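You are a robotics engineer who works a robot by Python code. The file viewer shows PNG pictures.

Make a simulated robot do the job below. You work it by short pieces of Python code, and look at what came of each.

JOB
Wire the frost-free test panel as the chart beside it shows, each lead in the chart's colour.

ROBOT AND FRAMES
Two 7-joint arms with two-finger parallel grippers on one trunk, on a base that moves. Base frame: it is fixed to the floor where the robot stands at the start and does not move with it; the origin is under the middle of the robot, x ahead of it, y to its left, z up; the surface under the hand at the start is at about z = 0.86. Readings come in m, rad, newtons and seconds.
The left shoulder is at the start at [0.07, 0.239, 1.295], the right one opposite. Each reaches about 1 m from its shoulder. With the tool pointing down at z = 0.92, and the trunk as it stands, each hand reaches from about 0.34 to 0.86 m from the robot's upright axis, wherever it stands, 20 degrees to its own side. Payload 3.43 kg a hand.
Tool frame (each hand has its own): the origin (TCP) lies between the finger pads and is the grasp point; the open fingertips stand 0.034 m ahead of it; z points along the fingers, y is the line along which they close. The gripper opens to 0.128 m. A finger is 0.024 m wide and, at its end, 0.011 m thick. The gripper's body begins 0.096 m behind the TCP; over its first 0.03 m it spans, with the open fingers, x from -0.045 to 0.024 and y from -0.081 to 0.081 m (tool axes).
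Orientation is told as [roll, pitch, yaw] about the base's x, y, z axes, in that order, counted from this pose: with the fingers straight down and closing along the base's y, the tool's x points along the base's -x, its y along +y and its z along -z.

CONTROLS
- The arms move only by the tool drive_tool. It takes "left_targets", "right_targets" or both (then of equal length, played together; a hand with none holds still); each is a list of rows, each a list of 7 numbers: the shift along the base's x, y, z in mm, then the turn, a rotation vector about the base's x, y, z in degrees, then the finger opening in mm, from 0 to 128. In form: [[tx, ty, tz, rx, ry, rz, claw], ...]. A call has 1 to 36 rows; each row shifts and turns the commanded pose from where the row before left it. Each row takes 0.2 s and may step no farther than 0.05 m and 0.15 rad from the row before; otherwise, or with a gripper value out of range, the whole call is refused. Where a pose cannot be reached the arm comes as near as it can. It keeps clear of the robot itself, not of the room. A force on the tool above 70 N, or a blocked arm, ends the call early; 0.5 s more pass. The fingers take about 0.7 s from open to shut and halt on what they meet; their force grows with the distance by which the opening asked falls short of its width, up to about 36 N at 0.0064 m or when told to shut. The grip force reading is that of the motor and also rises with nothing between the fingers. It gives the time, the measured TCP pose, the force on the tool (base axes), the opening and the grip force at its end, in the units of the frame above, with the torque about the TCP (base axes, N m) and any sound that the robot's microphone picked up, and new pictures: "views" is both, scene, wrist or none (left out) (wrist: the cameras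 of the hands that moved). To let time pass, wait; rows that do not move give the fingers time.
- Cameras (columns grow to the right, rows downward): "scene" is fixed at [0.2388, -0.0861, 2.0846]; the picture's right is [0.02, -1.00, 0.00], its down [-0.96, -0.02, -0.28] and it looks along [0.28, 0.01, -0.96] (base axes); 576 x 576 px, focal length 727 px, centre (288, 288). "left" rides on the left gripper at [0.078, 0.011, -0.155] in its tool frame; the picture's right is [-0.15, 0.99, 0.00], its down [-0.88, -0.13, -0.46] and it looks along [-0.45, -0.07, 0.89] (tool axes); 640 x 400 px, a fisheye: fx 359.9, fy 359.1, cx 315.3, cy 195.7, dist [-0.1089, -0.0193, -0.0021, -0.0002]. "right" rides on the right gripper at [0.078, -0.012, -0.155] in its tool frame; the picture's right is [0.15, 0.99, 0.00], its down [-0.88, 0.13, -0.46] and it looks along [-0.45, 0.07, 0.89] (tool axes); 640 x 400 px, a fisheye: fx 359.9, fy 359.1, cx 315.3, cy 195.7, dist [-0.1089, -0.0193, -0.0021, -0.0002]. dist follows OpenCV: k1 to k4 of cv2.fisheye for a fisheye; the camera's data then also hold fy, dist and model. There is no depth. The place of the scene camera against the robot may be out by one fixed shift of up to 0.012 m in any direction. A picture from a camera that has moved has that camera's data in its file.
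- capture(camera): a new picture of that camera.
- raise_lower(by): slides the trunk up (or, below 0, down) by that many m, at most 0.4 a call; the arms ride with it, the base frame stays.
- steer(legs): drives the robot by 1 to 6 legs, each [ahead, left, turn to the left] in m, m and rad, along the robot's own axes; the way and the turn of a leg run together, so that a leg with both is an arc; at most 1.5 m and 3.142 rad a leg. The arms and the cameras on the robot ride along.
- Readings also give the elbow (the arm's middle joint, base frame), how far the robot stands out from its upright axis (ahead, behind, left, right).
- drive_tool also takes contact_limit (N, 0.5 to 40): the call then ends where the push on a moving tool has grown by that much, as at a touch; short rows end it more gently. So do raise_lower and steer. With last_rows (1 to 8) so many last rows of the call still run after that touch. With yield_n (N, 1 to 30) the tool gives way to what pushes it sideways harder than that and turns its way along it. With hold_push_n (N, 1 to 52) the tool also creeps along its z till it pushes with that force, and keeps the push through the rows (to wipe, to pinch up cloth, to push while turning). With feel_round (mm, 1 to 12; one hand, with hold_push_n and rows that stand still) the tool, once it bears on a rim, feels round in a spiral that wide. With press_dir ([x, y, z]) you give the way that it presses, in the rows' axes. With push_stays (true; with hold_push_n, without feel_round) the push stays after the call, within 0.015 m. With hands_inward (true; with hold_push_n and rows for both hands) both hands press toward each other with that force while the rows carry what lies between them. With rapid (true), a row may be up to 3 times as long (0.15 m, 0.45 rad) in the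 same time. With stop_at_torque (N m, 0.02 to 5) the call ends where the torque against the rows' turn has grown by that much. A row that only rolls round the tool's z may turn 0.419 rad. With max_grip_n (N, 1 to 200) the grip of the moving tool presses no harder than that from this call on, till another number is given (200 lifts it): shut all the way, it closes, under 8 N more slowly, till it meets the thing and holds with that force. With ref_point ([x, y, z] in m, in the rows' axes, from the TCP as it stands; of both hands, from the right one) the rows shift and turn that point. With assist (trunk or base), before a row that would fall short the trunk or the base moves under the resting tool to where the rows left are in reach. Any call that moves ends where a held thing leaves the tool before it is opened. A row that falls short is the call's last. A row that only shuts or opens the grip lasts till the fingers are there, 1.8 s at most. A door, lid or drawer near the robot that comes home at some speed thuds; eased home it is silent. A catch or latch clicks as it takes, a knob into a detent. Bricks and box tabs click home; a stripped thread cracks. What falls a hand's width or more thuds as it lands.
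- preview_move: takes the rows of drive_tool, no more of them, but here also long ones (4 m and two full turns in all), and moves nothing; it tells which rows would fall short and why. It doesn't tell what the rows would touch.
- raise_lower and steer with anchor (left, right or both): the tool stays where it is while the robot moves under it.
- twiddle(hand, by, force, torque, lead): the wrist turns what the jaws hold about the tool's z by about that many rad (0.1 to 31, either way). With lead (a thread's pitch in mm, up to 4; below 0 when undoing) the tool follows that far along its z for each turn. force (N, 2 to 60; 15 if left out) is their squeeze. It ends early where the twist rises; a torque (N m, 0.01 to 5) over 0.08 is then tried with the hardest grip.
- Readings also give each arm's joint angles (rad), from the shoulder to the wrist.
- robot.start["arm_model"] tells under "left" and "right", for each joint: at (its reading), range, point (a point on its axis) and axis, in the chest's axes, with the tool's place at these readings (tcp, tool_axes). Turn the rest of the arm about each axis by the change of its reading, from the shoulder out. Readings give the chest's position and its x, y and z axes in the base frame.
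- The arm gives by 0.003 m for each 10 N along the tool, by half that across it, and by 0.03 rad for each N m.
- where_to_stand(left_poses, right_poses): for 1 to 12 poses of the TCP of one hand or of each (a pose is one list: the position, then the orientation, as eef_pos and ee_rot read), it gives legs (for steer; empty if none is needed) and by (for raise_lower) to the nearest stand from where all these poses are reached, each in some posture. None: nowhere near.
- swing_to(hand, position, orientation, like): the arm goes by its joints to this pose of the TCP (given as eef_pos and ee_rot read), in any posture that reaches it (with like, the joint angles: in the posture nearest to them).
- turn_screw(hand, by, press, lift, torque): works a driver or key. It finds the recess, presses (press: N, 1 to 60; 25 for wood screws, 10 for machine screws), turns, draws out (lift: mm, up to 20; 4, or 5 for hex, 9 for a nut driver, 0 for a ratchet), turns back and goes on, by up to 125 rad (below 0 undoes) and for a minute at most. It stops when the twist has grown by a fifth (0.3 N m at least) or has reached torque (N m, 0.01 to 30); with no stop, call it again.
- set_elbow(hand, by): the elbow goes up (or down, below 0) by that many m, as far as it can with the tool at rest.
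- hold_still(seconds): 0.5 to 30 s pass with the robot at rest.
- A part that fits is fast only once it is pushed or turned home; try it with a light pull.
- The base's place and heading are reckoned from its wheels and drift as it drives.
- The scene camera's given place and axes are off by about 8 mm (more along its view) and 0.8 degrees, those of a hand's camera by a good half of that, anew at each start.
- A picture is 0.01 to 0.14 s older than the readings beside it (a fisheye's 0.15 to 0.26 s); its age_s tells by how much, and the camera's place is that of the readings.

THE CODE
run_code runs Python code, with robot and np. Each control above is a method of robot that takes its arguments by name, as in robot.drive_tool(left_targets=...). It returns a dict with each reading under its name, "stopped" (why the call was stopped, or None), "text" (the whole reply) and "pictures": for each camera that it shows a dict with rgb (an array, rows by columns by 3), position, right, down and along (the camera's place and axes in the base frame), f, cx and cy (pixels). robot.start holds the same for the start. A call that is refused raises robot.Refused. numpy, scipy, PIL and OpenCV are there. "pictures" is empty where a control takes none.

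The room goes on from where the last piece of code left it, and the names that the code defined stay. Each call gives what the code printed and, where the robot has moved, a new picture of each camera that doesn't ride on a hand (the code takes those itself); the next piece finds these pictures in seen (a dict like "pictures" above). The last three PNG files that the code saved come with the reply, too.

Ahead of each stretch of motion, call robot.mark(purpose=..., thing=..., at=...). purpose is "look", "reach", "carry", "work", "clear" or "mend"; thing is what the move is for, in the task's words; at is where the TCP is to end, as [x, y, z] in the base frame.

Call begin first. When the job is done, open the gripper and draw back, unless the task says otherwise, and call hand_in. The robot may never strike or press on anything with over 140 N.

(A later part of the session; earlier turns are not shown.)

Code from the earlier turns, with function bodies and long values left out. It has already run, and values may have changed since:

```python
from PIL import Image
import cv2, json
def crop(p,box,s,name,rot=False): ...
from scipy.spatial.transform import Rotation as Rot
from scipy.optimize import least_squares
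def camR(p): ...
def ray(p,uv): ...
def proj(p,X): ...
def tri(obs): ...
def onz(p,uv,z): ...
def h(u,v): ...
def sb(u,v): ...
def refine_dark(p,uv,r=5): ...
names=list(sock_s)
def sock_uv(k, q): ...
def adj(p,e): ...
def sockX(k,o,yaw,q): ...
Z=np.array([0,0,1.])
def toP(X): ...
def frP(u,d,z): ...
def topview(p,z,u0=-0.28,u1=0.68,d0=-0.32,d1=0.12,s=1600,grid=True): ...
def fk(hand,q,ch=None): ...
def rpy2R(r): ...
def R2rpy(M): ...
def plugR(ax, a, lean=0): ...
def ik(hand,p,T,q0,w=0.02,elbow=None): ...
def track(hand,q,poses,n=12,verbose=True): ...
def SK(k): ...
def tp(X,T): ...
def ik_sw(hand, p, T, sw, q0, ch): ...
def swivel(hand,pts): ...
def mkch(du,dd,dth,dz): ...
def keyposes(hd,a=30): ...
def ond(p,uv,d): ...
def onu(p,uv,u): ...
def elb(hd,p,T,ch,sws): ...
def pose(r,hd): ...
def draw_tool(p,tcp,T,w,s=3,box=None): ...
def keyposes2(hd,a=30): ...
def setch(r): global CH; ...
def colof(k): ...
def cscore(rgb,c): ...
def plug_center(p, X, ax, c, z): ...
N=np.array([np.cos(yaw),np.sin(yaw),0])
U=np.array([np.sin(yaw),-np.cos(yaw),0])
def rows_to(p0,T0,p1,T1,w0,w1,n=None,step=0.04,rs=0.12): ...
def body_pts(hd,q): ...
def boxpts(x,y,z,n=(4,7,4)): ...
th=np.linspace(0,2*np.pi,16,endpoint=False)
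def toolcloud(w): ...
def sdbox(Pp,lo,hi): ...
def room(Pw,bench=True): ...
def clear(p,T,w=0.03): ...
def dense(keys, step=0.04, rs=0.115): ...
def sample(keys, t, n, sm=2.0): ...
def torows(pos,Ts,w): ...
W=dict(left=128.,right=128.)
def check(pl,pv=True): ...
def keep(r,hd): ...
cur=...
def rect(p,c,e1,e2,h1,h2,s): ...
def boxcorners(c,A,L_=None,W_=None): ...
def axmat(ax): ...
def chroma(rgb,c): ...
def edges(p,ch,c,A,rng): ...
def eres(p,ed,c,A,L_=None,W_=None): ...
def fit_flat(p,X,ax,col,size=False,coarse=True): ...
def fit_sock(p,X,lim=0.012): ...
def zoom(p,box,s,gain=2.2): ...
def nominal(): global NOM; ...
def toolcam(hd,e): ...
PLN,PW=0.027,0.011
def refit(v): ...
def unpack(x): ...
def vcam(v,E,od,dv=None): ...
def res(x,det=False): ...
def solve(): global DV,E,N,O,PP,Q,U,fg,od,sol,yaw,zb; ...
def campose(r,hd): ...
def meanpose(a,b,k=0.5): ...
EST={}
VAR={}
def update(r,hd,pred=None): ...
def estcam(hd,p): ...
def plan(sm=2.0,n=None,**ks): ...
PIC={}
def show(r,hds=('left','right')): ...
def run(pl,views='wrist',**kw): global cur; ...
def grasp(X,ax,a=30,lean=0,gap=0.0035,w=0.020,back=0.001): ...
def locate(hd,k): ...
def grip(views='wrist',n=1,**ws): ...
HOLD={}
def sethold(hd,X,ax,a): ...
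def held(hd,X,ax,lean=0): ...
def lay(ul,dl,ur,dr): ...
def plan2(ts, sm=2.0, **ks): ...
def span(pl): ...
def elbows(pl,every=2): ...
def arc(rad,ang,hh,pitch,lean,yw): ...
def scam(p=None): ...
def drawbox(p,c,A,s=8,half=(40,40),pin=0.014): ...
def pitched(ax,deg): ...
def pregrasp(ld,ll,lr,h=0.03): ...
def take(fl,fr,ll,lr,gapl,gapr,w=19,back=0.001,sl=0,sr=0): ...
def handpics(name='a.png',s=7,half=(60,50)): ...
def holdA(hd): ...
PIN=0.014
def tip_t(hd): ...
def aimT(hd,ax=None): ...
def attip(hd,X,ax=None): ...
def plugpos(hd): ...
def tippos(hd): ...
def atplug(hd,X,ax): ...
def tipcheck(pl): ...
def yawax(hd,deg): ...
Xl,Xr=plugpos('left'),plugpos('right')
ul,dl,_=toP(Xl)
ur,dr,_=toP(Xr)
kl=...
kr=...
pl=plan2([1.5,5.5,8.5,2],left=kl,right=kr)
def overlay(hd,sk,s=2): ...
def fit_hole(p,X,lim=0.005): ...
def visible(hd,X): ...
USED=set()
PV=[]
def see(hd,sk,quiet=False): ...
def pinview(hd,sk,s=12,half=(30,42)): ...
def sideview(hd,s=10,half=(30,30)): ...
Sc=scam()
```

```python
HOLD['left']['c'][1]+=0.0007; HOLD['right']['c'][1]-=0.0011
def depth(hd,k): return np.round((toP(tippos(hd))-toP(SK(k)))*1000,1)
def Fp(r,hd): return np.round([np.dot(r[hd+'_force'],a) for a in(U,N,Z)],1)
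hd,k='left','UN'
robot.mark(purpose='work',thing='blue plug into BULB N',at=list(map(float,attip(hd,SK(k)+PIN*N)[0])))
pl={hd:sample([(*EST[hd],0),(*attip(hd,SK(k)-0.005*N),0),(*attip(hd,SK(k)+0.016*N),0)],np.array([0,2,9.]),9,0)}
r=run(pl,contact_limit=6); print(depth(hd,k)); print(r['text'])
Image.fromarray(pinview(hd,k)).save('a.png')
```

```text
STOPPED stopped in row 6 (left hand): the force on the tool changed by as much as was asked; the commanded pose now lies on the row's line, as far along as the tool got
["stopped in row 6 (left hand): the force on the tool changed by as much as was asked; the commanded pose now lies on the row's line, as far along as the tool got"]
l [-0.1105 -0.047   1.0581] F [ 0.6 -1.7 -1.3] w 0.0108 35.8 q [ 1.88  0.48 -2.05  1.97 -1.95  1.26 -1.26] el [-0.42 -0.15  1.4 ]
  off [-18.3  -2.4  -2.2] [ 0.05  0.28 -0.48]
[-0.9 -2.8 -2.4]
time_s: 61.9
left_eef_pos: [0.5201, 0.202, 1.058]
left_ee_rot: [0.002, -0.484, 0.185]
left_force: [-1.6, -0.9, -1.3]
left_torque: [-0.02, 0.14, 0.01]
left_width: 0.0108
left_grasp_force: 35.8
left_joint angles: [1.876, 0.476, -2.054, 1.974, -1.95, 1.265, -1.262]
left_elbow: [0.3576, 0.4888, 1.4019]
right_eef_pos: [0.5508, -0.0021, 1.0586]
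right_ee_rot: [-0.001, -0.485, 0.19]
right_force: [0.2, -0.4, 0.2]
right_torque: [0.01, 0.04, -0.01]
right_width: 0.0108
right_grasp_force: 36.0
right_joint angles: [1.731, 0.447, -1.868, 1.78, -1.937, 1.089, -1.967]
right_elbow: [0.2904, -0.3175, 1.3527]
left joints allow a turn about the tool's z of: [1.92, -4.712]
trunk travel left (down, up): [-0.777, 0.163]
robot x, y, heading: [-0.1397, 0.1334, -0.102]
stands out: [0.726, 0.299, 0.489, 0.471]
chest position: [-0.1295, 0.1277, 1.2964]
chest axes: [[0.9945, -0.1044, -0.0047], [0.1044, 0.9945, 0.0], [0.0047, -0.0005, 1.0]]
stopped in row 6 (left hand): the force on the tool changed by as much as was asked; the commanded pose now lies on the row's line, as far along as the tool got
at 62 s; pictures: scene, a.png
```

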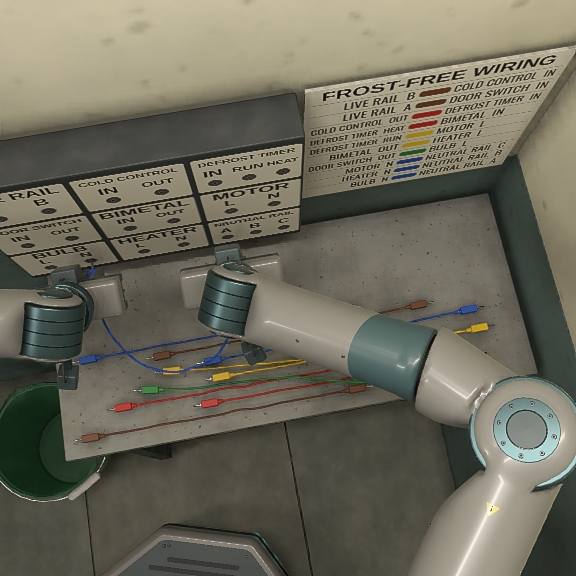

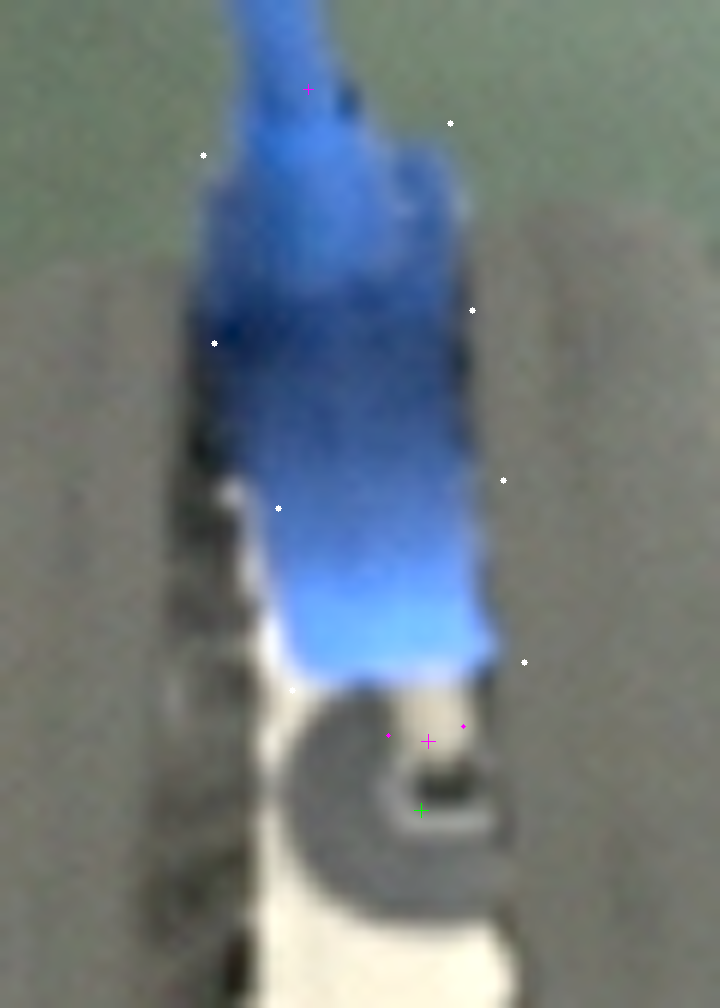

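```python
def recap(hd):
    rr=robot.capture(camera=hd); PIC[hd]=estcam(hd,rr['pictures'][hd])
def see(hd,sk,hole=True):
    p=PIC[hd]; obs={}
    for k in names:
        if k!=sk and k not in USED and visible(hd,SK(k)):
            f=fit_sock(p,SK(k),0.006)
            if f and f['rms']<0.25 and abs(f['r']-0.009)<0.0007 and f['n']>45: obs[k]=f['uv']
    ks=list(obs); uv=list(obs.values()); wt=[1/0.4]*len(ks); sc=0
    if hole: fh=fit_hole(p,SK(sk)); ks.append(sk); uv.append(fh['uv']); wt.append(1/0.15); sc=fh['score']
    if not ks: print(hd,'sees no socket'); return
    uv=np.array(uv); Xs=np.array([SK(k) for k in ks]); wt=np.array(wt)[:,None]; t,T=EST[hd]
    def cam(x):
        c=dict(p); Rz=Rot.from_rotvec(x[3:]).as_matrix(); c['position']=t+Rz@(p['position']-t)+x[:3]
        for k in('right','down','along'): c[k]=Rz@p[k]
        return c
    so=least_squares(lambda x:np.r_[((proj(cam(x),Xs)-uv)*wt).ravel(),x[:3]/0.0015,x[3:]/0.002],np.zeros(6),x_scale=0.001); x=so.x
    EST[hd]=(t+x[:3],Rot.from_rotvec(x[3:]).as_matrix()@T); PIC[hd]=cam(x); VAR[hd]=0.1
    PV.append(dict(cam=hd,p=p,sock=dict(zip(ks,uv))))
    print(hd,'sees',list(obs),'hole %.2f'%sc,'shift',np.round(np.array([x[:3]@a for a in(U,N,Z)])*1000,1),'rot',np.round(np.degrees(x[3:]),2),'res %.2f'%np.abs(proj(cam(x),Xs)-uv).max())
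see('left','UN',False); print(depth('left','UN')); recap('right')
Image.fromarray(np.hstack([pinview('left','UN'),sideview('left',14,(30,36))])).save('a.png')
```

```text
left sees ['UL', 'HL', 'HN', 'NA'] hole 0.00 shift [1.4 1.4 0.2] rot [-0.07 -0.02  0.03] res 0.17
[ 0.5 -1.4 -2.2]
at 62 s; pictures: a.png
```

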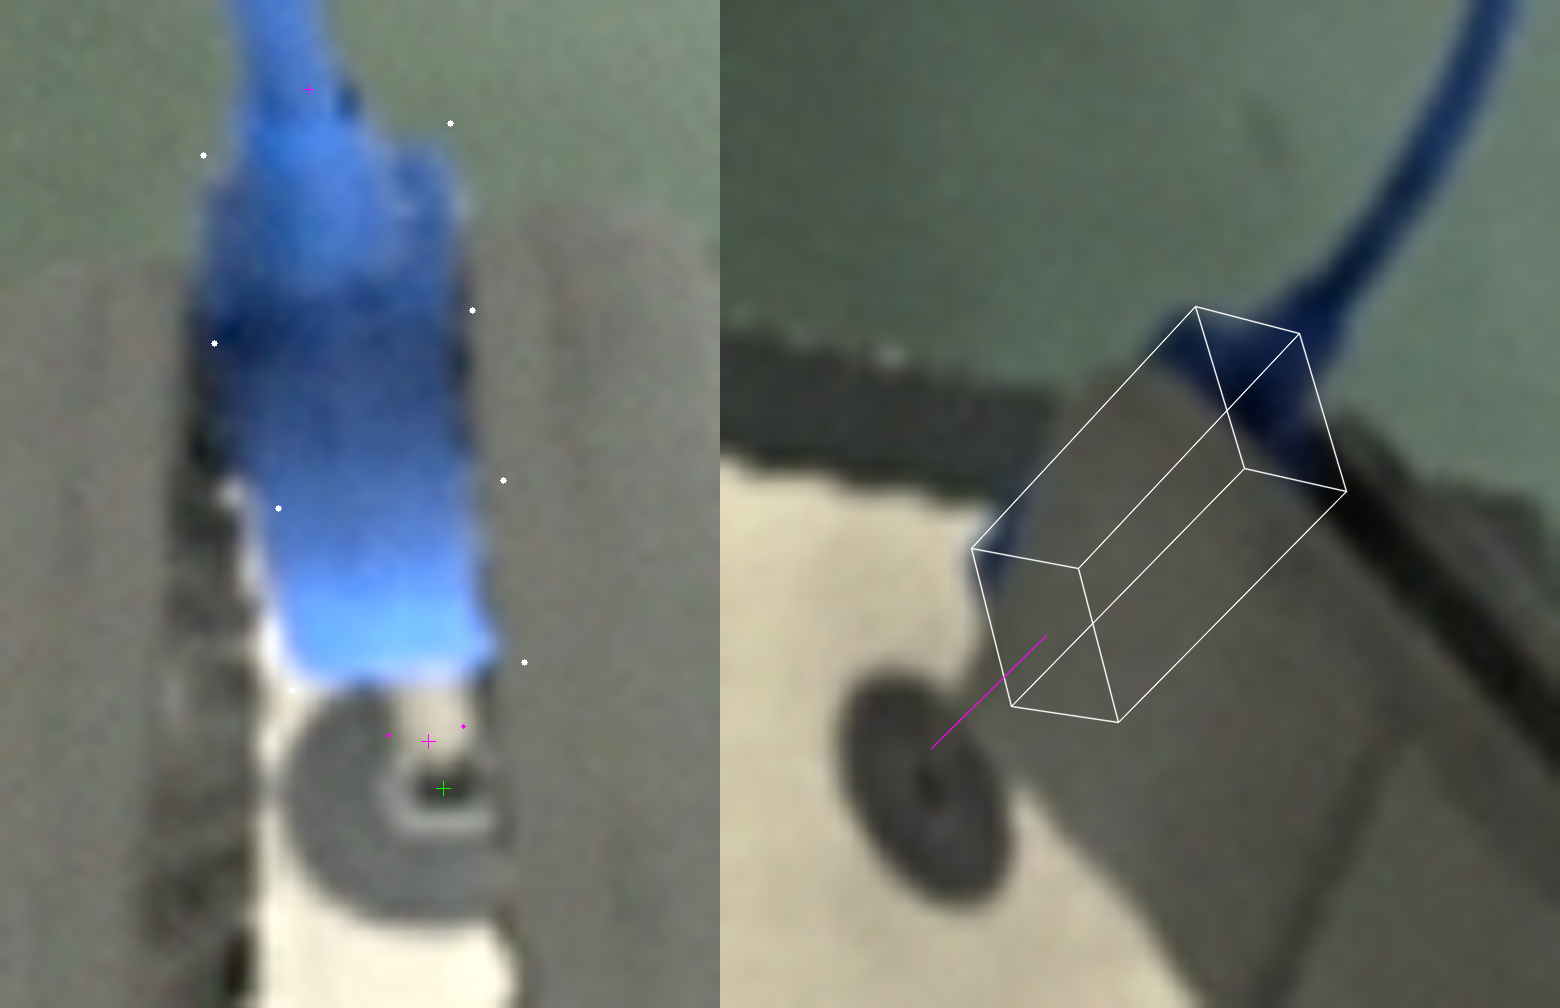

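```python
hd,k='left','UN'
p,T=EST[hd]; pl={hd:sample([(p,T,0),(p+0.0021*Z-0.0004*U-0.0005*N,T,0)],np.array([0,1.]),1,0)}
r=run(pl,views='none')
def press(hd,f=15,fr=4,n=2):
    p,T=EST[hd]; pl={hd:(np.array([p]*(n+1)),np.array([T]*(n+1)),np.zeros(n+1))}
    kw=dict(feel_round=fr) if fr else {}
    return run(pl,hold_push_n=f,press_dir=list(map(float,N)),**kw)
t0=cur['time_s']; r=press(hd); print('took',r['time_s']-t0); see(hd,k,False); print(depth(hd,k)); recap('right')
Image.fromarray(np.hstack([pinview(hd,k),sideview(hd,14,(30,36))])).save('a.png')
```

```text
l [-0.1096 -0.0462  1.0606] F [-0.3  1.  -0.4] w 0.0108 36.0 q [ 1.88  0.48 -2.05  1.98 -1.95  1.27 -1.26] el [-0.42 -0.15  1.4 ]
  off [-0.4  0.2  0.6] [-0.01 -0.28  0.02]
STOPPED stopped in row 2 (left hand): it sank and bears again, or is held from two sides; the commanded pose is now the measured one
['the left tool went since the first touch: [0.0081, 0.0017, 0.0023]', 'heard: snap', 'stopped in row 2 (left hand): it sank and bears again, or is held from two sides; the commanded pose is now the measured one']
l [-0.11   -0.0309  1.0642] F [-0.4 -3.6  0.7] w 0.0108 36.0 q [ 1.87  0.48 -2.03  1.88 -1.85  1.25 -1.39] el [-0.43 -0.15  1.4 ]
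  off [14.8  3.1  3.3] [-0.16  3.74 -0.23]
took 4.700000000000003
left sees ['ML', 'UL', 'HL', 'HN', 'NA', 'NB'] hole 0.00 shift [ 0.6  1.1 -0.8] rot [-0.06  0.03  0.01] res 0.31
[-0.  12.1  0.1]
at 67 s; pictures: scene, a.png
```

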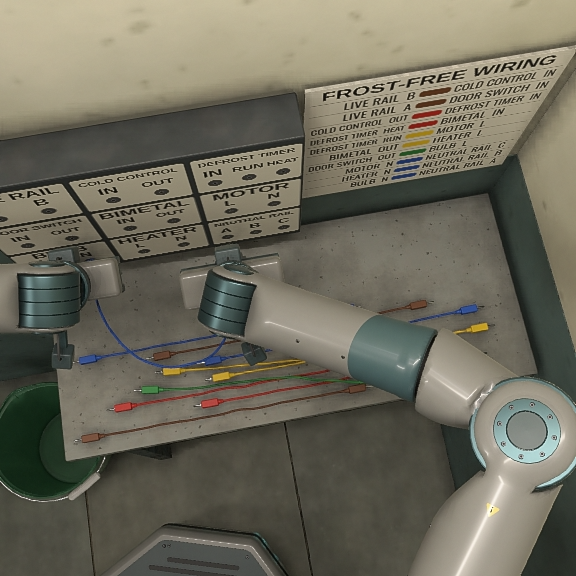

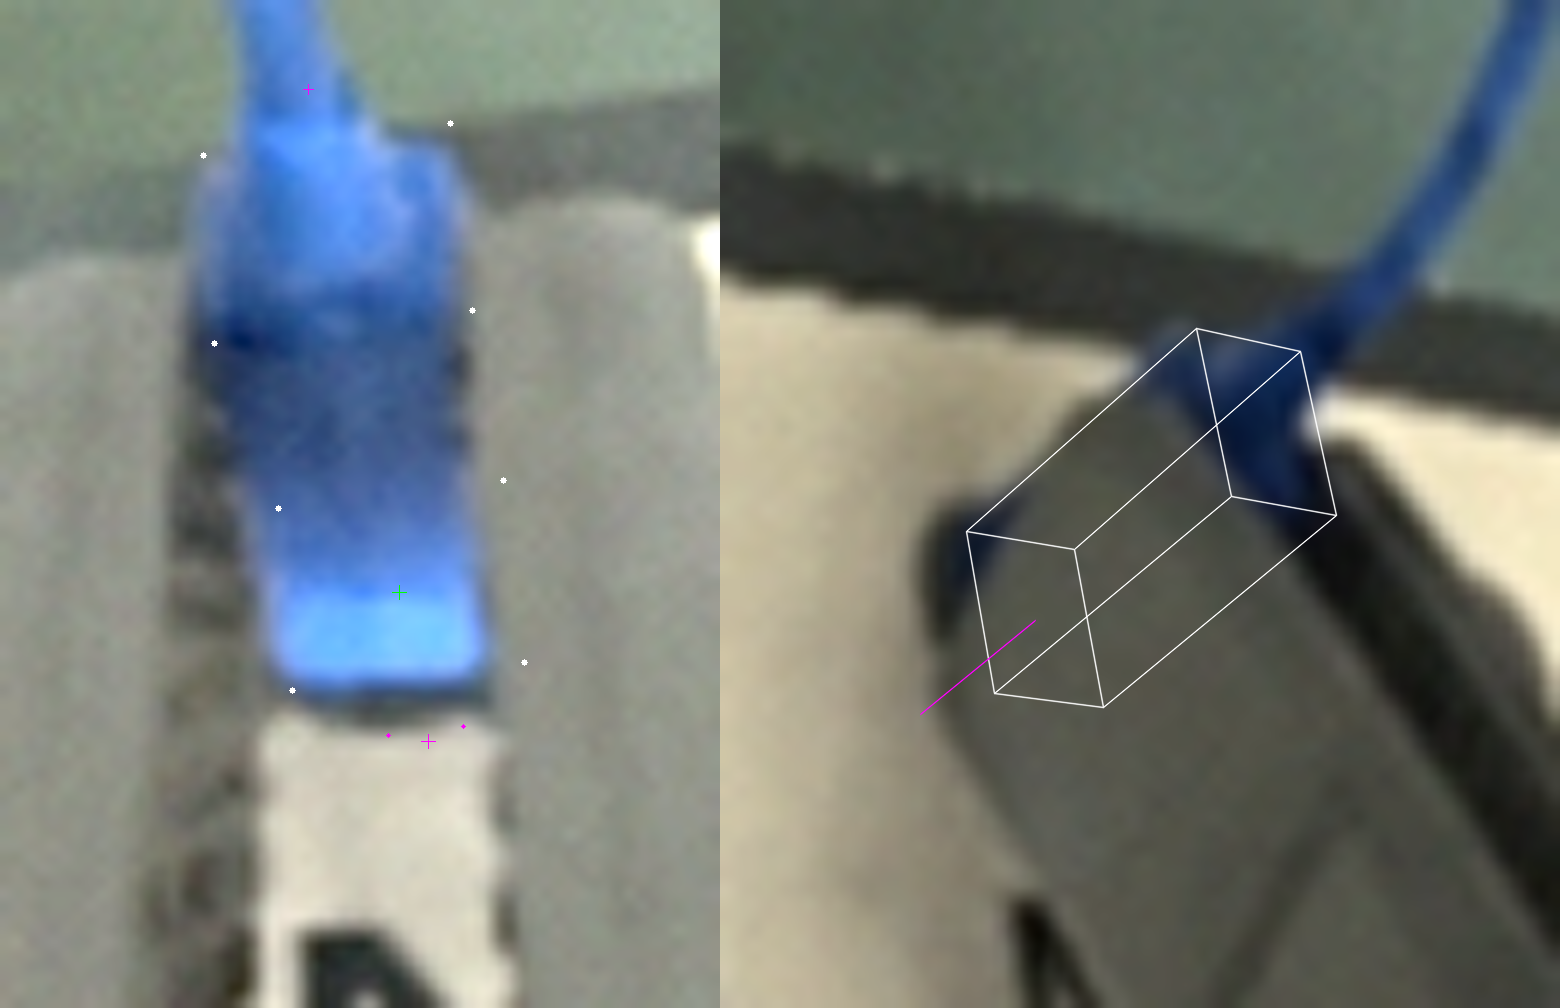

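```python
def tug(hd,mm=2.0):
    p,T=EST[hd]; pos=np.array([p,p-N*mm/2000,p-N*mm/1000,p-N*mm/1000,p-N*mm/1000,p-N*mm/1000])
    r=run({hd:(pos,np.array([T]*6),np.zeros(6))}); return r
r=tug('left',2.0); print([l for l in r['text'].split('\n') if 'mean' in l]); see('left','UN',False); print(depth('left','UN'))
Image.fromarray(pinview('left','UN')).save('a.png')
```

```text
l [-0.1095 -0.0315  1.0631] F [0.3 1.9 1.6] w 0.0108 36.3 q [ 1.87  0.48 -2.04  1.89 -1.86  1.25 -1.38] el [-0.43 -0.15  1.4 ]
  off [0.4 0.6 0.3] [ 0.11 -0.53  0.05]
['left_mean force: [1.29, -0.44, 2.39]', 'right_mean force: [0.21, -0.08, -0.21]']
left sees ['ML', 'UL', 'HL', 'HN', 'NA', 'NB'] hole 0.00 shift [0.2 1.5 0. ] rot [-0.04 -0.02  0.01] res 0.18
[-0.  12.   0.1]
at 68 s; pictures: scene, a.png
```

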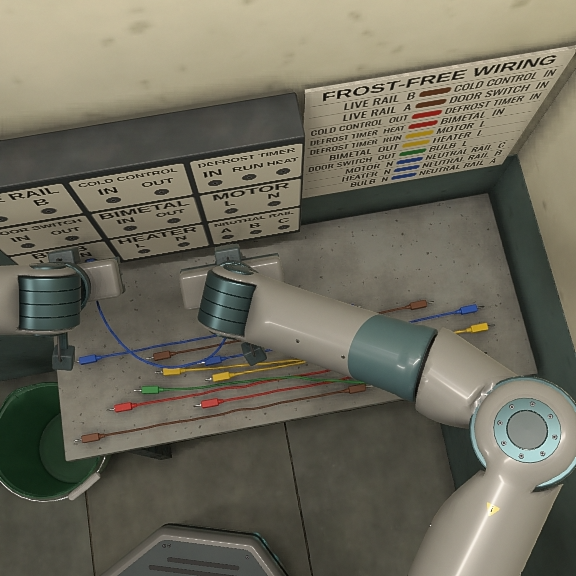

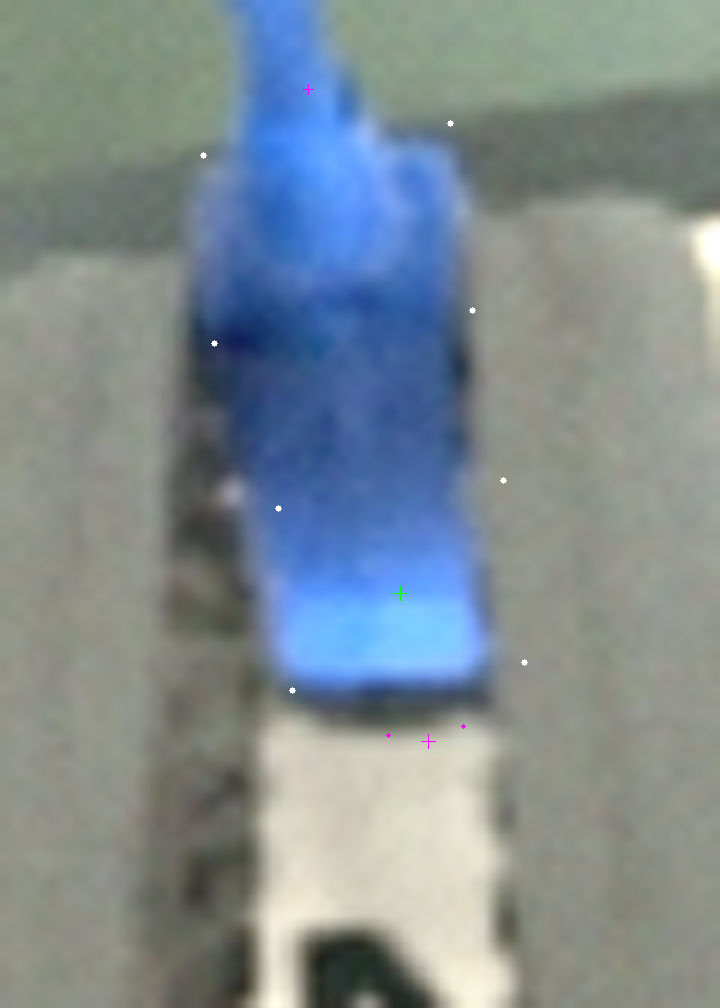

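```python
USED.add('UN'); D0=-0.0014
def upax(deg): t=np.radians(deg); return N*np.cos(t)+Z*np.sin(t)
hd,k='right','NA'
tgt=attip(hd,SK(k)+(D0-0.002)*N,upax(1.5))
robot.mark(purpose='work',thing='blue plug into NEUTRAL RAIL A',at=list(map(float,attip(hd,SK(k)+0.012*N)[0])))
pl=plan2([3],sm=1,right=[(*tgt,0)],left=[(*EST['left'],22)]); pl['left'][2][1:]=22
r=run(pl); see(hd,k,False); print(depth(hd,k))
Image.fromarray(np.hstack([pinview(hd,k),pinview('left','UN')])).save('a.png')
```

```text
r [ 0.0949 -0.0477  1.0586] F [0.5 0.  0.1] w 0.0108 35.8 q [ 1.72  0.44 -1.87  1.77 -1.97  1.08 -1.95] el [ 0.35 -0.37  1.35]
l [-0.1095 -0.0308  1.0634] F [0.  0.1 0.2] w 0.0219 0.0 q [ 1.87  0.48 -2.04  1.89 -1.86  1.25 -1.38] el [-0.43 -0.15  1.4 ]
  off [-0.8  2.8 -0.9] [ 0.01  0.23 -0.22]
  off [-2.  -0.5  0.5] [ 0.04 -0.2  -0.  ]
right sees ['HL', 'HN', 'NB', 'NC'] hole 0.00 shift [-0.1 -0.9 -1.5] rot [-0.07 -0.    0.04] res 0.17
[-1.2 -4.4 -2. ]
at 69 s; pictures: scene, a.png
```

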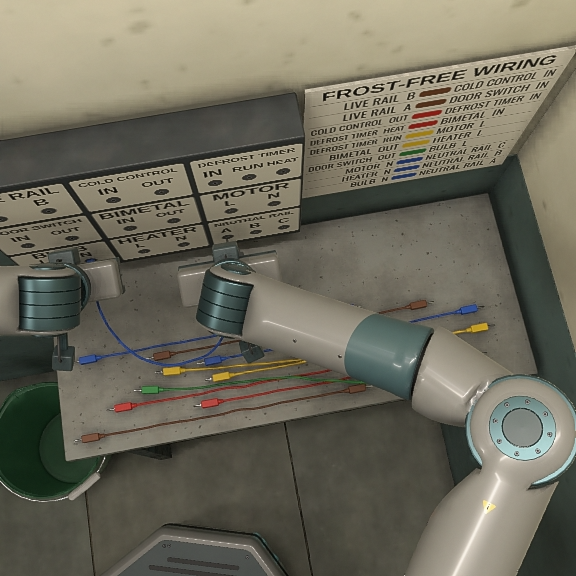

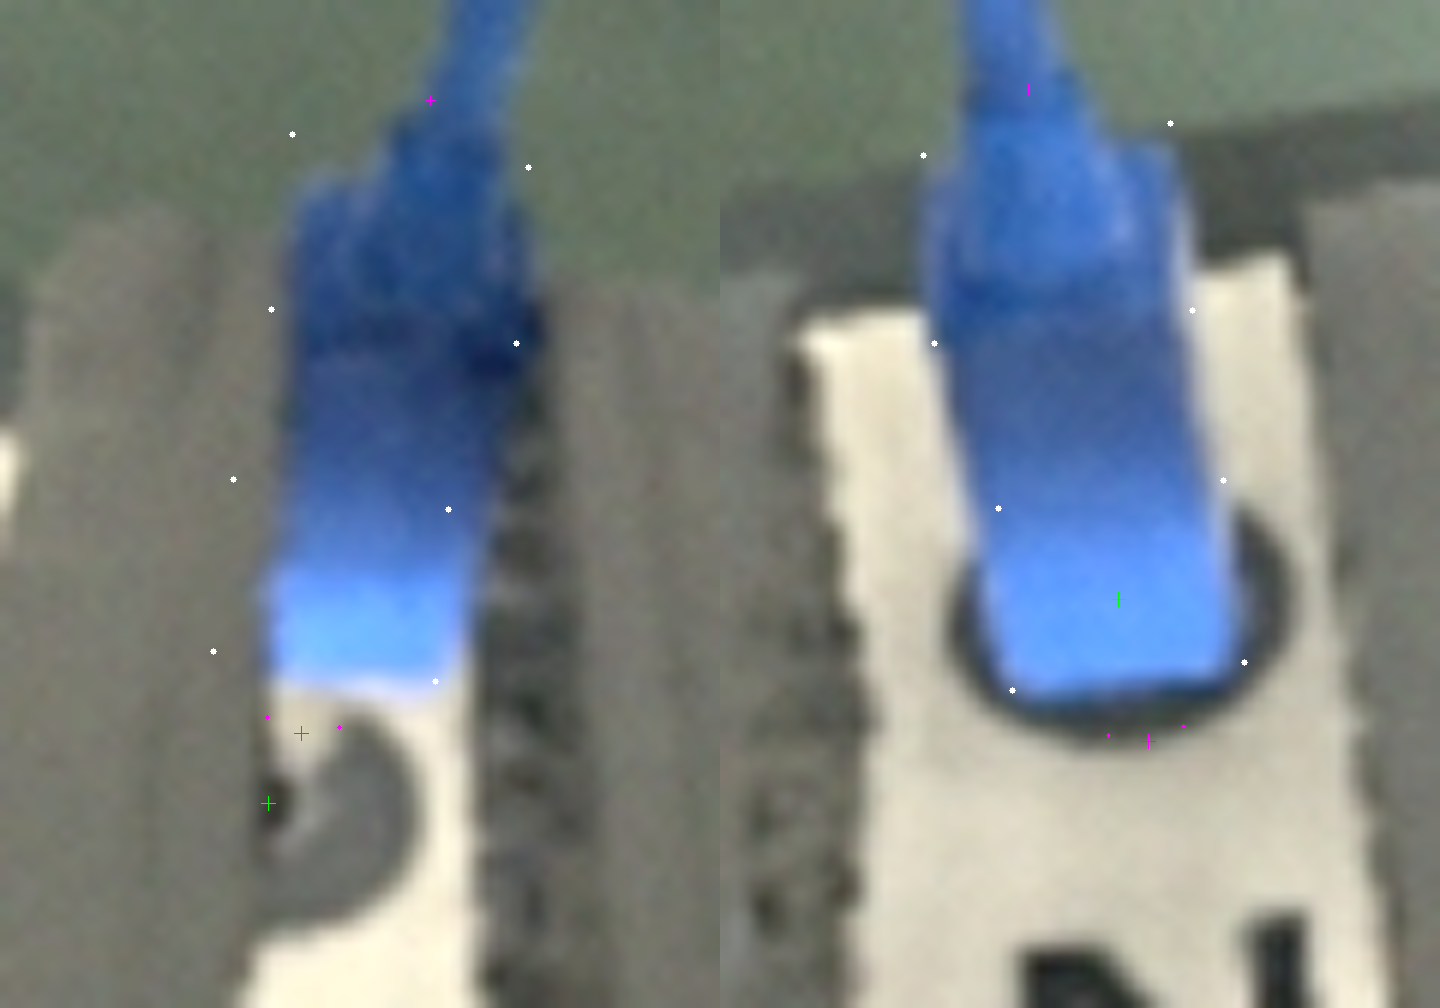

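```python
import time
def run(pl,views='wrist',**kw):
    global cur
    rows={hd+'_targets':torows(*v) for hd,v in pl.items()}
    r=robot.drive_tool(**rows,**kw); cur=r; setch(r)
    if views!='none':
        time.sleep(0.35); r['pictures']={hd:robot.capture(camera=hd)['pictures'][hd] for hd in pl}
    for hd in pl:
        W[hd]=float(pl[hd][2][-1]); pred=(pl[hd][0][-1],pl[hd][1][-1])
        update(r,hd,None if (r['stopped'] or 'hold_push_n' in kw) else pred)
        if hd in r['pictures']: PIC[hd]=estcam(hd,r['pictures'][hd])
    show(r,list(pl))
    return r
hd,k='right','NA'
recap(hd); see(hd,k,False); print(depth(hd,k))
tgt=attip(hd,SK(k)+(D0-0.001)*N,upax(1.5))
r=run(plan2([1],sm=0,right=[(*tgt,0)])); see(hd,k,False); e=depth(hd,k); print(e)
a=pinview(hd,k)
if np.hypot(e[0],e[2])<1.8:
    t0=cur['time_s']; r=press(hd); print('took',r['time_s']-t0); see(hd,k,False); print(depth(hd,k))
Image.fromarray(np.hstack([a,pinview(hd,k)])).save('a.png')
```

```text
right sees ['HL', 'HN', 'NB', 'NC'] hole 0.00 shift [-0. -0. -0.] rot [-0.03 -0.01  0.01] res 0.12
[-1.2 -4.4 -2. ]
r [ 0.0956 -0.0468  1.0598] F [ 0.8 -0.6 -0.9] w 0.0108 36.0 q [ 1.73  0.44 -1.86  1.77 -1.96  1.08 -1.96] el [ 0.35 -0.37  1.35]
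right sees ['HL', 'HN', 'NB', 'NC'] hole 0.00 shift [-0.8 -0.  -1.2] rot [ 0.09  0.02 -0.06] res 0.21
[-1.3 -2.6 -0.5]
STOPPED stopped in row 2 (right hand): it sank and bears again, or is held from two sides; the commanded pose is now the measured one
['the right tool went since the first touch: [0.0088, 0.0018, 0.0054]', 'stopped in row 2 (right hand): it sank and bears again, or is held from two sides; the commanded pose is now the measured one']
r [ 0.0949 -0.0291  1.0643] F [ 0.6 -2.7 -0.8] w 0.0107 36.7 q [ 1.73  0.37 -1.84  1.58 -1.74  1.14 -2.17] el [ 0.32 -0.36  1.36]
took 8.099999999999994
right sees ['DO', 'HL', 'HN', 'NB', 'NC'] hole 0.00 shift [ 1.3 -0.   0.5] rot [-0.01  0.01 -0.01] res 0.07
[ 0.4  9.9 -0.5]
at 78 s; pictures: scene, a.png
```

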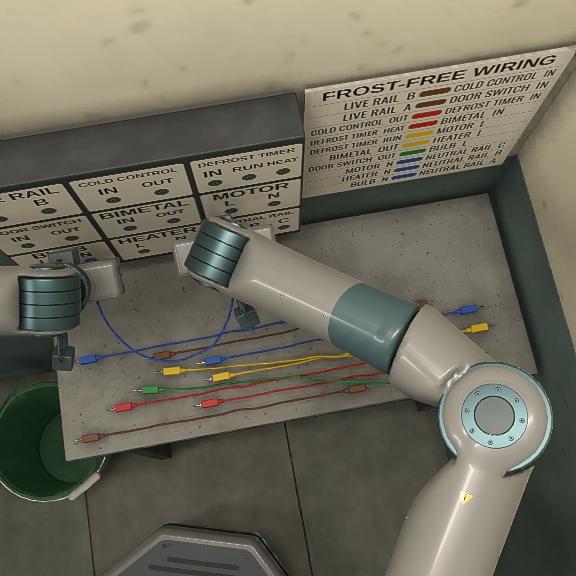

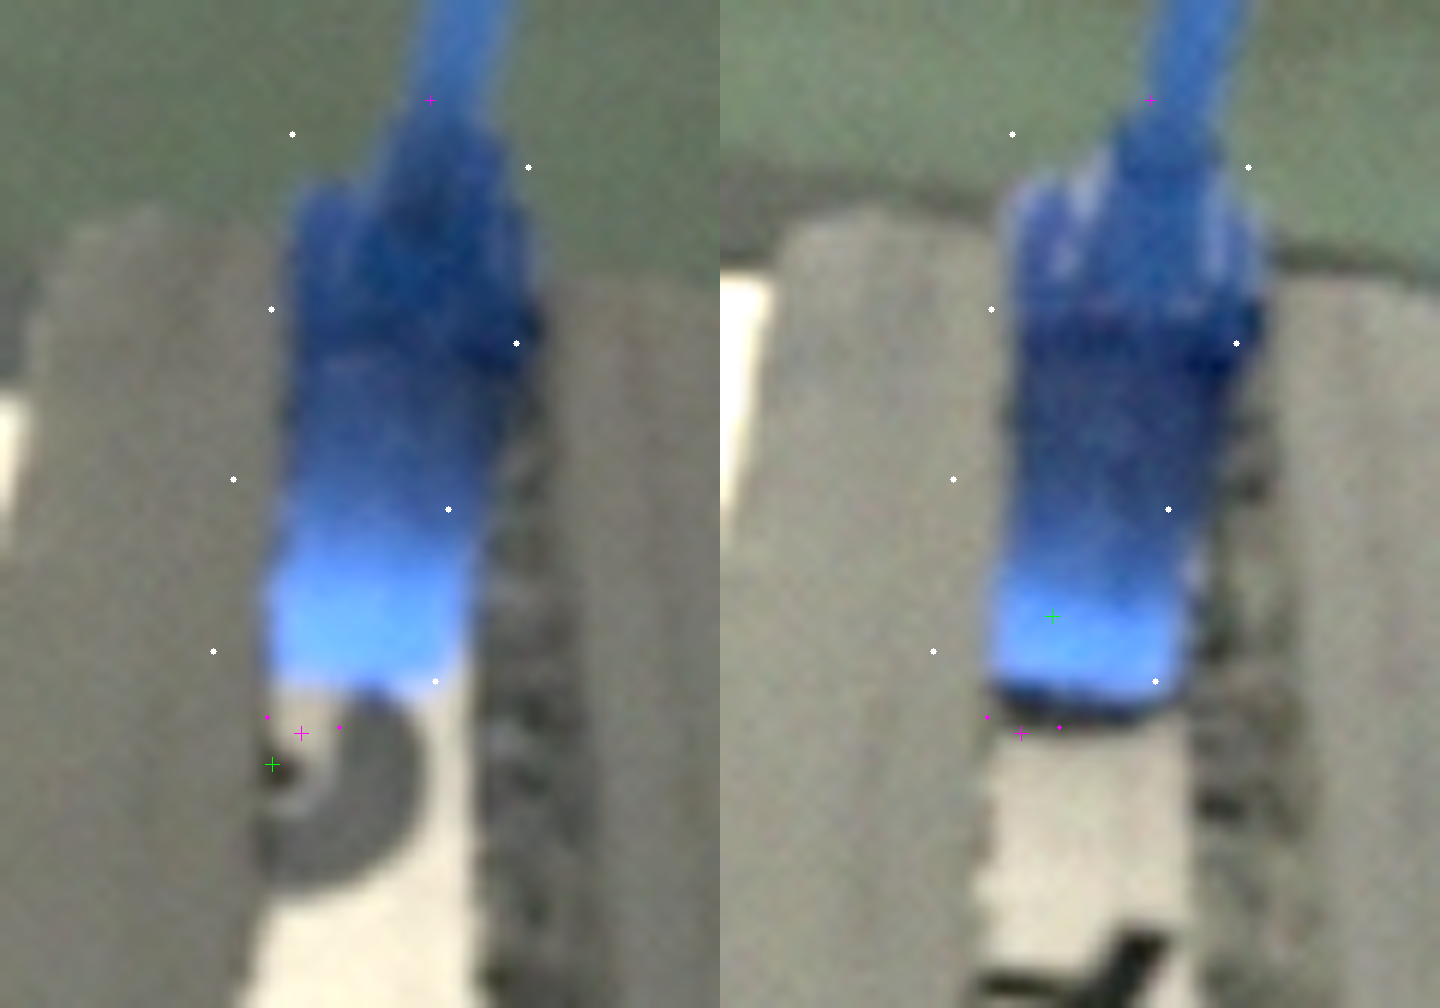

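```python
def tilt(hd):
    ax=EST[hd][1]@holdA(hd)[:,0]; return np.round(np.degrees([np.arctan2(ax@U,ax@N),np.arcsin(ax[2])]),1)
def fingd(hd):
    p,T=EST[hd]; return np.round(toP(np.array([[-.012,y,.034] for y in(-.017,.017)])@T.T+p)[:,1]*1000,1)
print(tilt('right'),fingd('right'),tilt('left'),fingd('left')); print(cur['text'])
recap('left'); Image.fromarray(sideview('right',14,(40,36))).save('a.png')
```

```text
[-0.2 -7. ] [-5.7 -5.8] [ 0.4 -3.7] [-6.  -5.8]
time_s: 78.0
left_eef_pos: [0.5352, 0.2051, 1.0619]
left_ee_rot: [0.011, -0.426, 0.182]
left_force: [-0.1, 0.3, -0.7]
left_mean force: [-0.01, -0.01, 0.03]
left_torque: [-0.03, 0.05, -0.02]
left_width: 0.0219
left_grasp_force: 0.0
left_joint angles: [1.873, 0.482, -2.035, 1.894, -1.859, 1.25, -1.377]
left_elbow: [0.3531, 0.491, 1.3989]
right_eef_pos: [0.5764, 0.004, 1.0646]
right_ee_rot: [-0.014, -0.367, 0.205]
right_force: [-2.5, -1.1, -0.8]
right_mean force: [-7.94, -1.98, 0.33]
right_torque: [0.01, -0.03, -0.02]
right_width: 0.0107
right_grasp_force: 36.7
right_joint angles: [1.733, 0.37, -1.841, 1.585, -1.74, 1.145, -2.169]
right_elbow: [0.3012, -0.2838, 1.3558]
right joints allow a turn about the tool's z of: [5.76, -0.698]
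the right tool went since the first touch: [0.0088, 0.0018, 0.0054]
trunk travel left (down, up): [-0.777, 0.163]
robot x, y, heading: [-0.1397, 0.1334, -0.102]
stands out: [0.747, 0.299, 0.491, 0.443]
chest position: [-0.13, 0.1274, 1.2972]
chest axes: [[0.9945, -0.1043, -0.0047], [0.1043, 0.9945, -0.0001], [0.0046, -0.0004, 1.0]]
stopped in row 2 (right hand): it sank and bears again, or is held from two sides; the commanded pose is now the measured one
at 78 s; pictures: a.png
```

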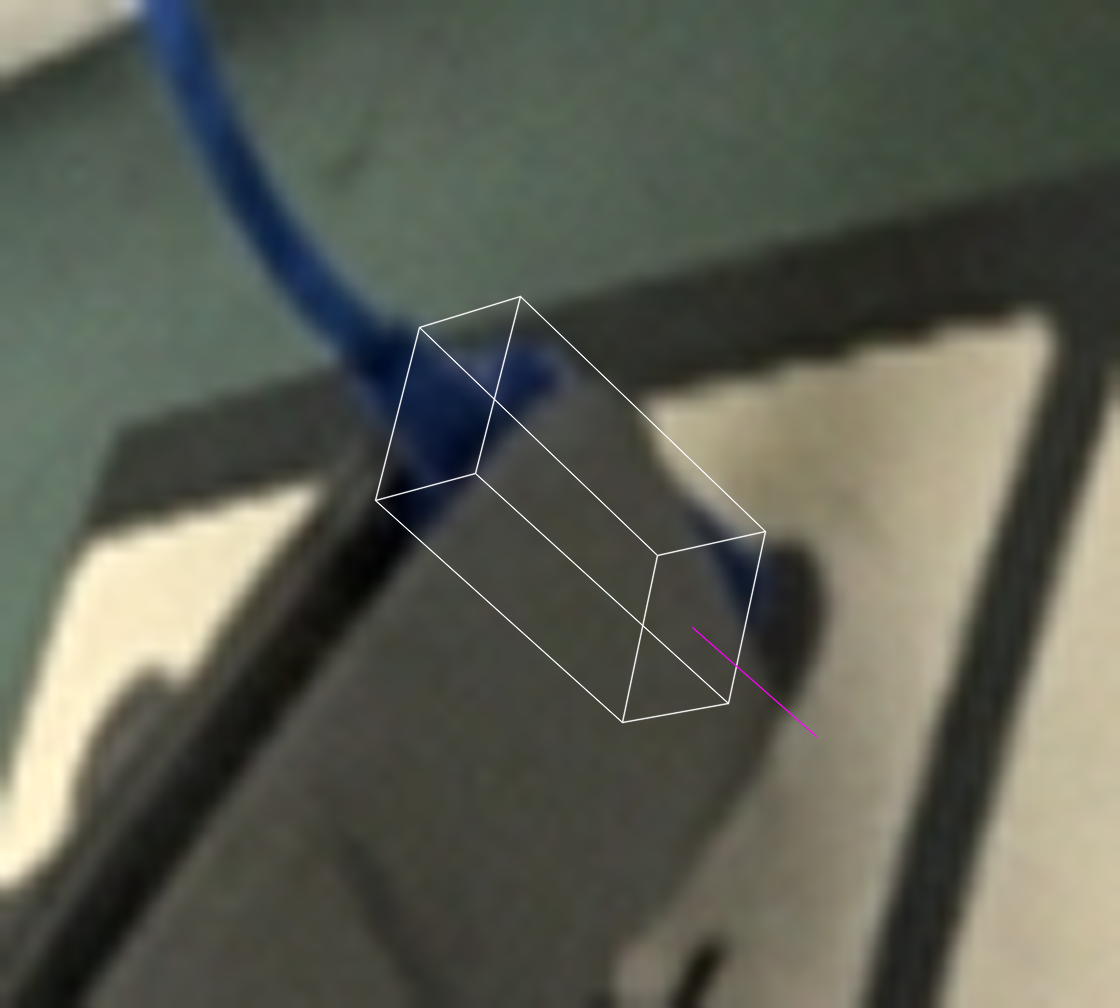

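```python
hd,k='right','NA'
dep=depth(hd,k)[1]/1000
k1=attip(hd,SK(k)+dep*N+0.0003*U,upax(1.0)); k2=(k1[0]+0.010*N,k1[1])
pl={hd:sample([(*EST[hd],0),(*k1,0),(*k2,0)],np.array([0,3,10.]),10,0)}
t0=cur['time_s']; r=run(pl,contact_limit=16); print('took',r['time_s']-t0); see(hd,k,False); print(depth(hd,k),tilt(hd),fingd(hd))
recap('left'); Image.fromarray(np.hstack([pinview(hd,k),sideview('right',14,(40,36))])).save('a.png')
```

```text
STOPPED stopped in row 10 (right hand): the force on the tool changed by as much as was asked; the commanded pose now lies on the row's line, as far along as the tool got
['heard: snap', "stopped in row 10 (right hand): the force on the tool changed by as much as was asked; the commanded pose now lies on the row's line, as far along as the tool got"]
r [ 0.0958 -0.0327  1.0602] F [ 0.2 -4.7  2. ] w 0.0107 36.4 q [ 1.72  0.42 -1.86  1.7  -1.92  1.08 -2.03] el [ 0.34 -0.37  1.35]
took 2.700000000000003
right sees ['DO', 'HL', 'HN', 'NB', 'NC'] hole 0.00 shift [ 0.8  1.2 -0.4] rot [ 0.02  0.02 -0.04] res 0.19
[ 0.5 12.2 -0.1] [-0.3  0.2] [-4.7 -4.8]
at 81 s; pictures: scene, a.png
```

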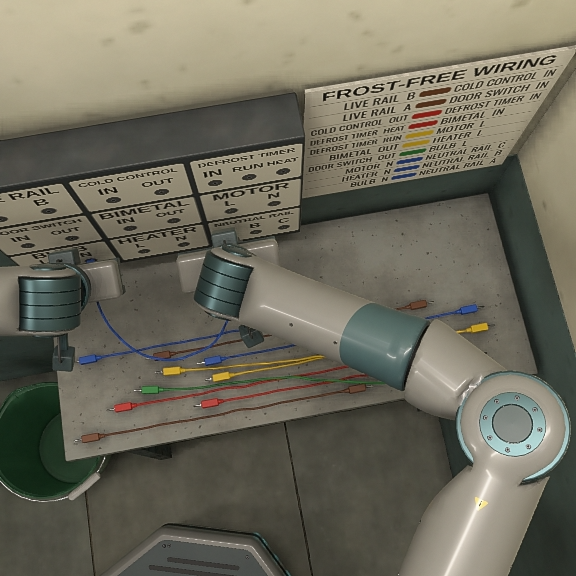

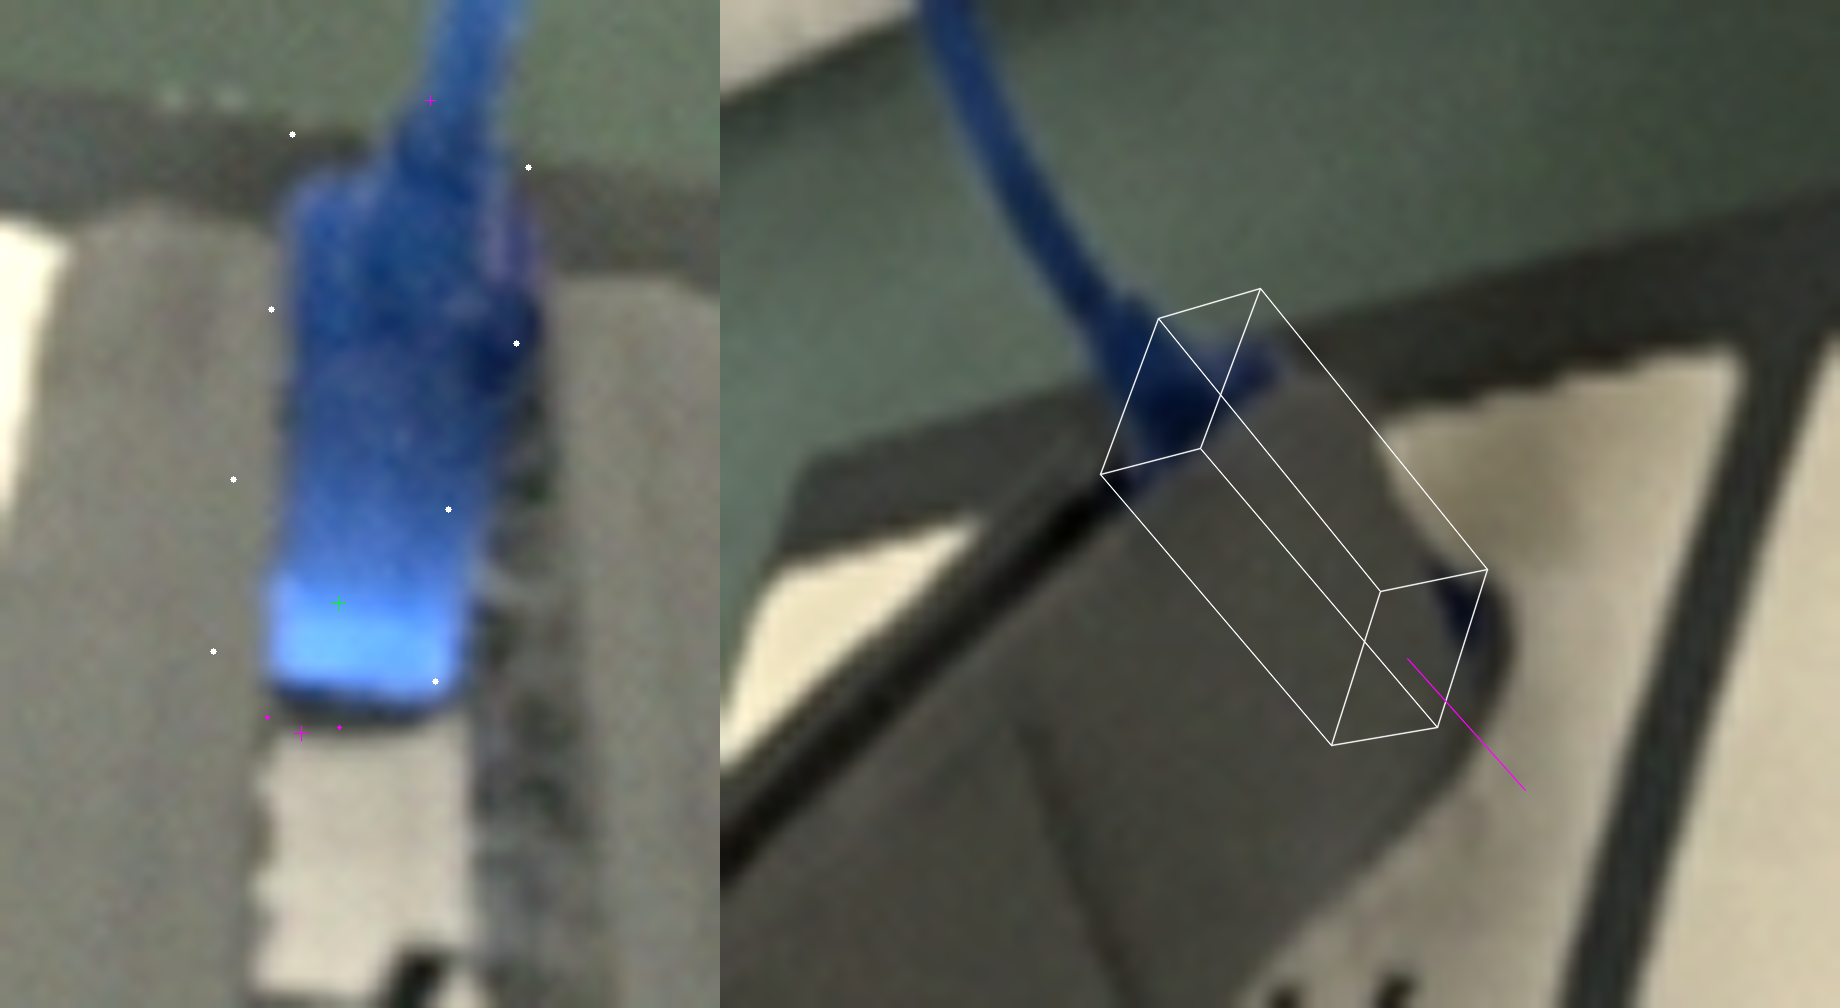

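```python
def meanF(r,hd): return np.round([np.dot(r.get(hd+'_mean force',r[hd+'_force']),a) for a in(U,N,Z)],1)
r=tug('right',3.0); print('pull',meanF(r,'right')); see('right','NA',False); print(depth('right','NA'))
robot.mark(purpose='clear',thing='blue lead',at=list(map(float,EST['right'][0]-0.04*EST['right'][1][:,2])))
r=grip(n=2,right=22); USED.add('NA'); recap('left'); Sc=scam()
Image.fromarray(np.hstack([PIC['left']['rgb'],PIC['right']['rgb']])).save('a.png'); crop(Sc,(60,240,300,400),6,'b.png')
```

```text
r [ 0.0959 -0.0336  1.0602] F [0.9 1.7 1.8] w 0.0107 35.3 q [ 1.72  0.42 -1.86  1.71 -1.95  1.07 -2.01] el [ 0.34 -0.37  1.35]
pull [1.2 0.1 1.4]
right sees ['DO', 'HL', 'HN', 'NB', 'NC'] hole 0.00 shift [ 0.7  1.6 -0.5] rot [ 0.03 -0.02 -0.03] res 0.18
[ 0.4 11.9  0. ]
r [ 0.0965 -0.0321  1.0596] F [ 0.1 -0.4  0.7] w 0.0214 0.1 q [ 1.71  0.43 -1.86  1.72 -1.95  1.07 -2.01] el [ 0.35 -0.37  1.35]
at 83 s; pictures: scene, a.png, b.png
```

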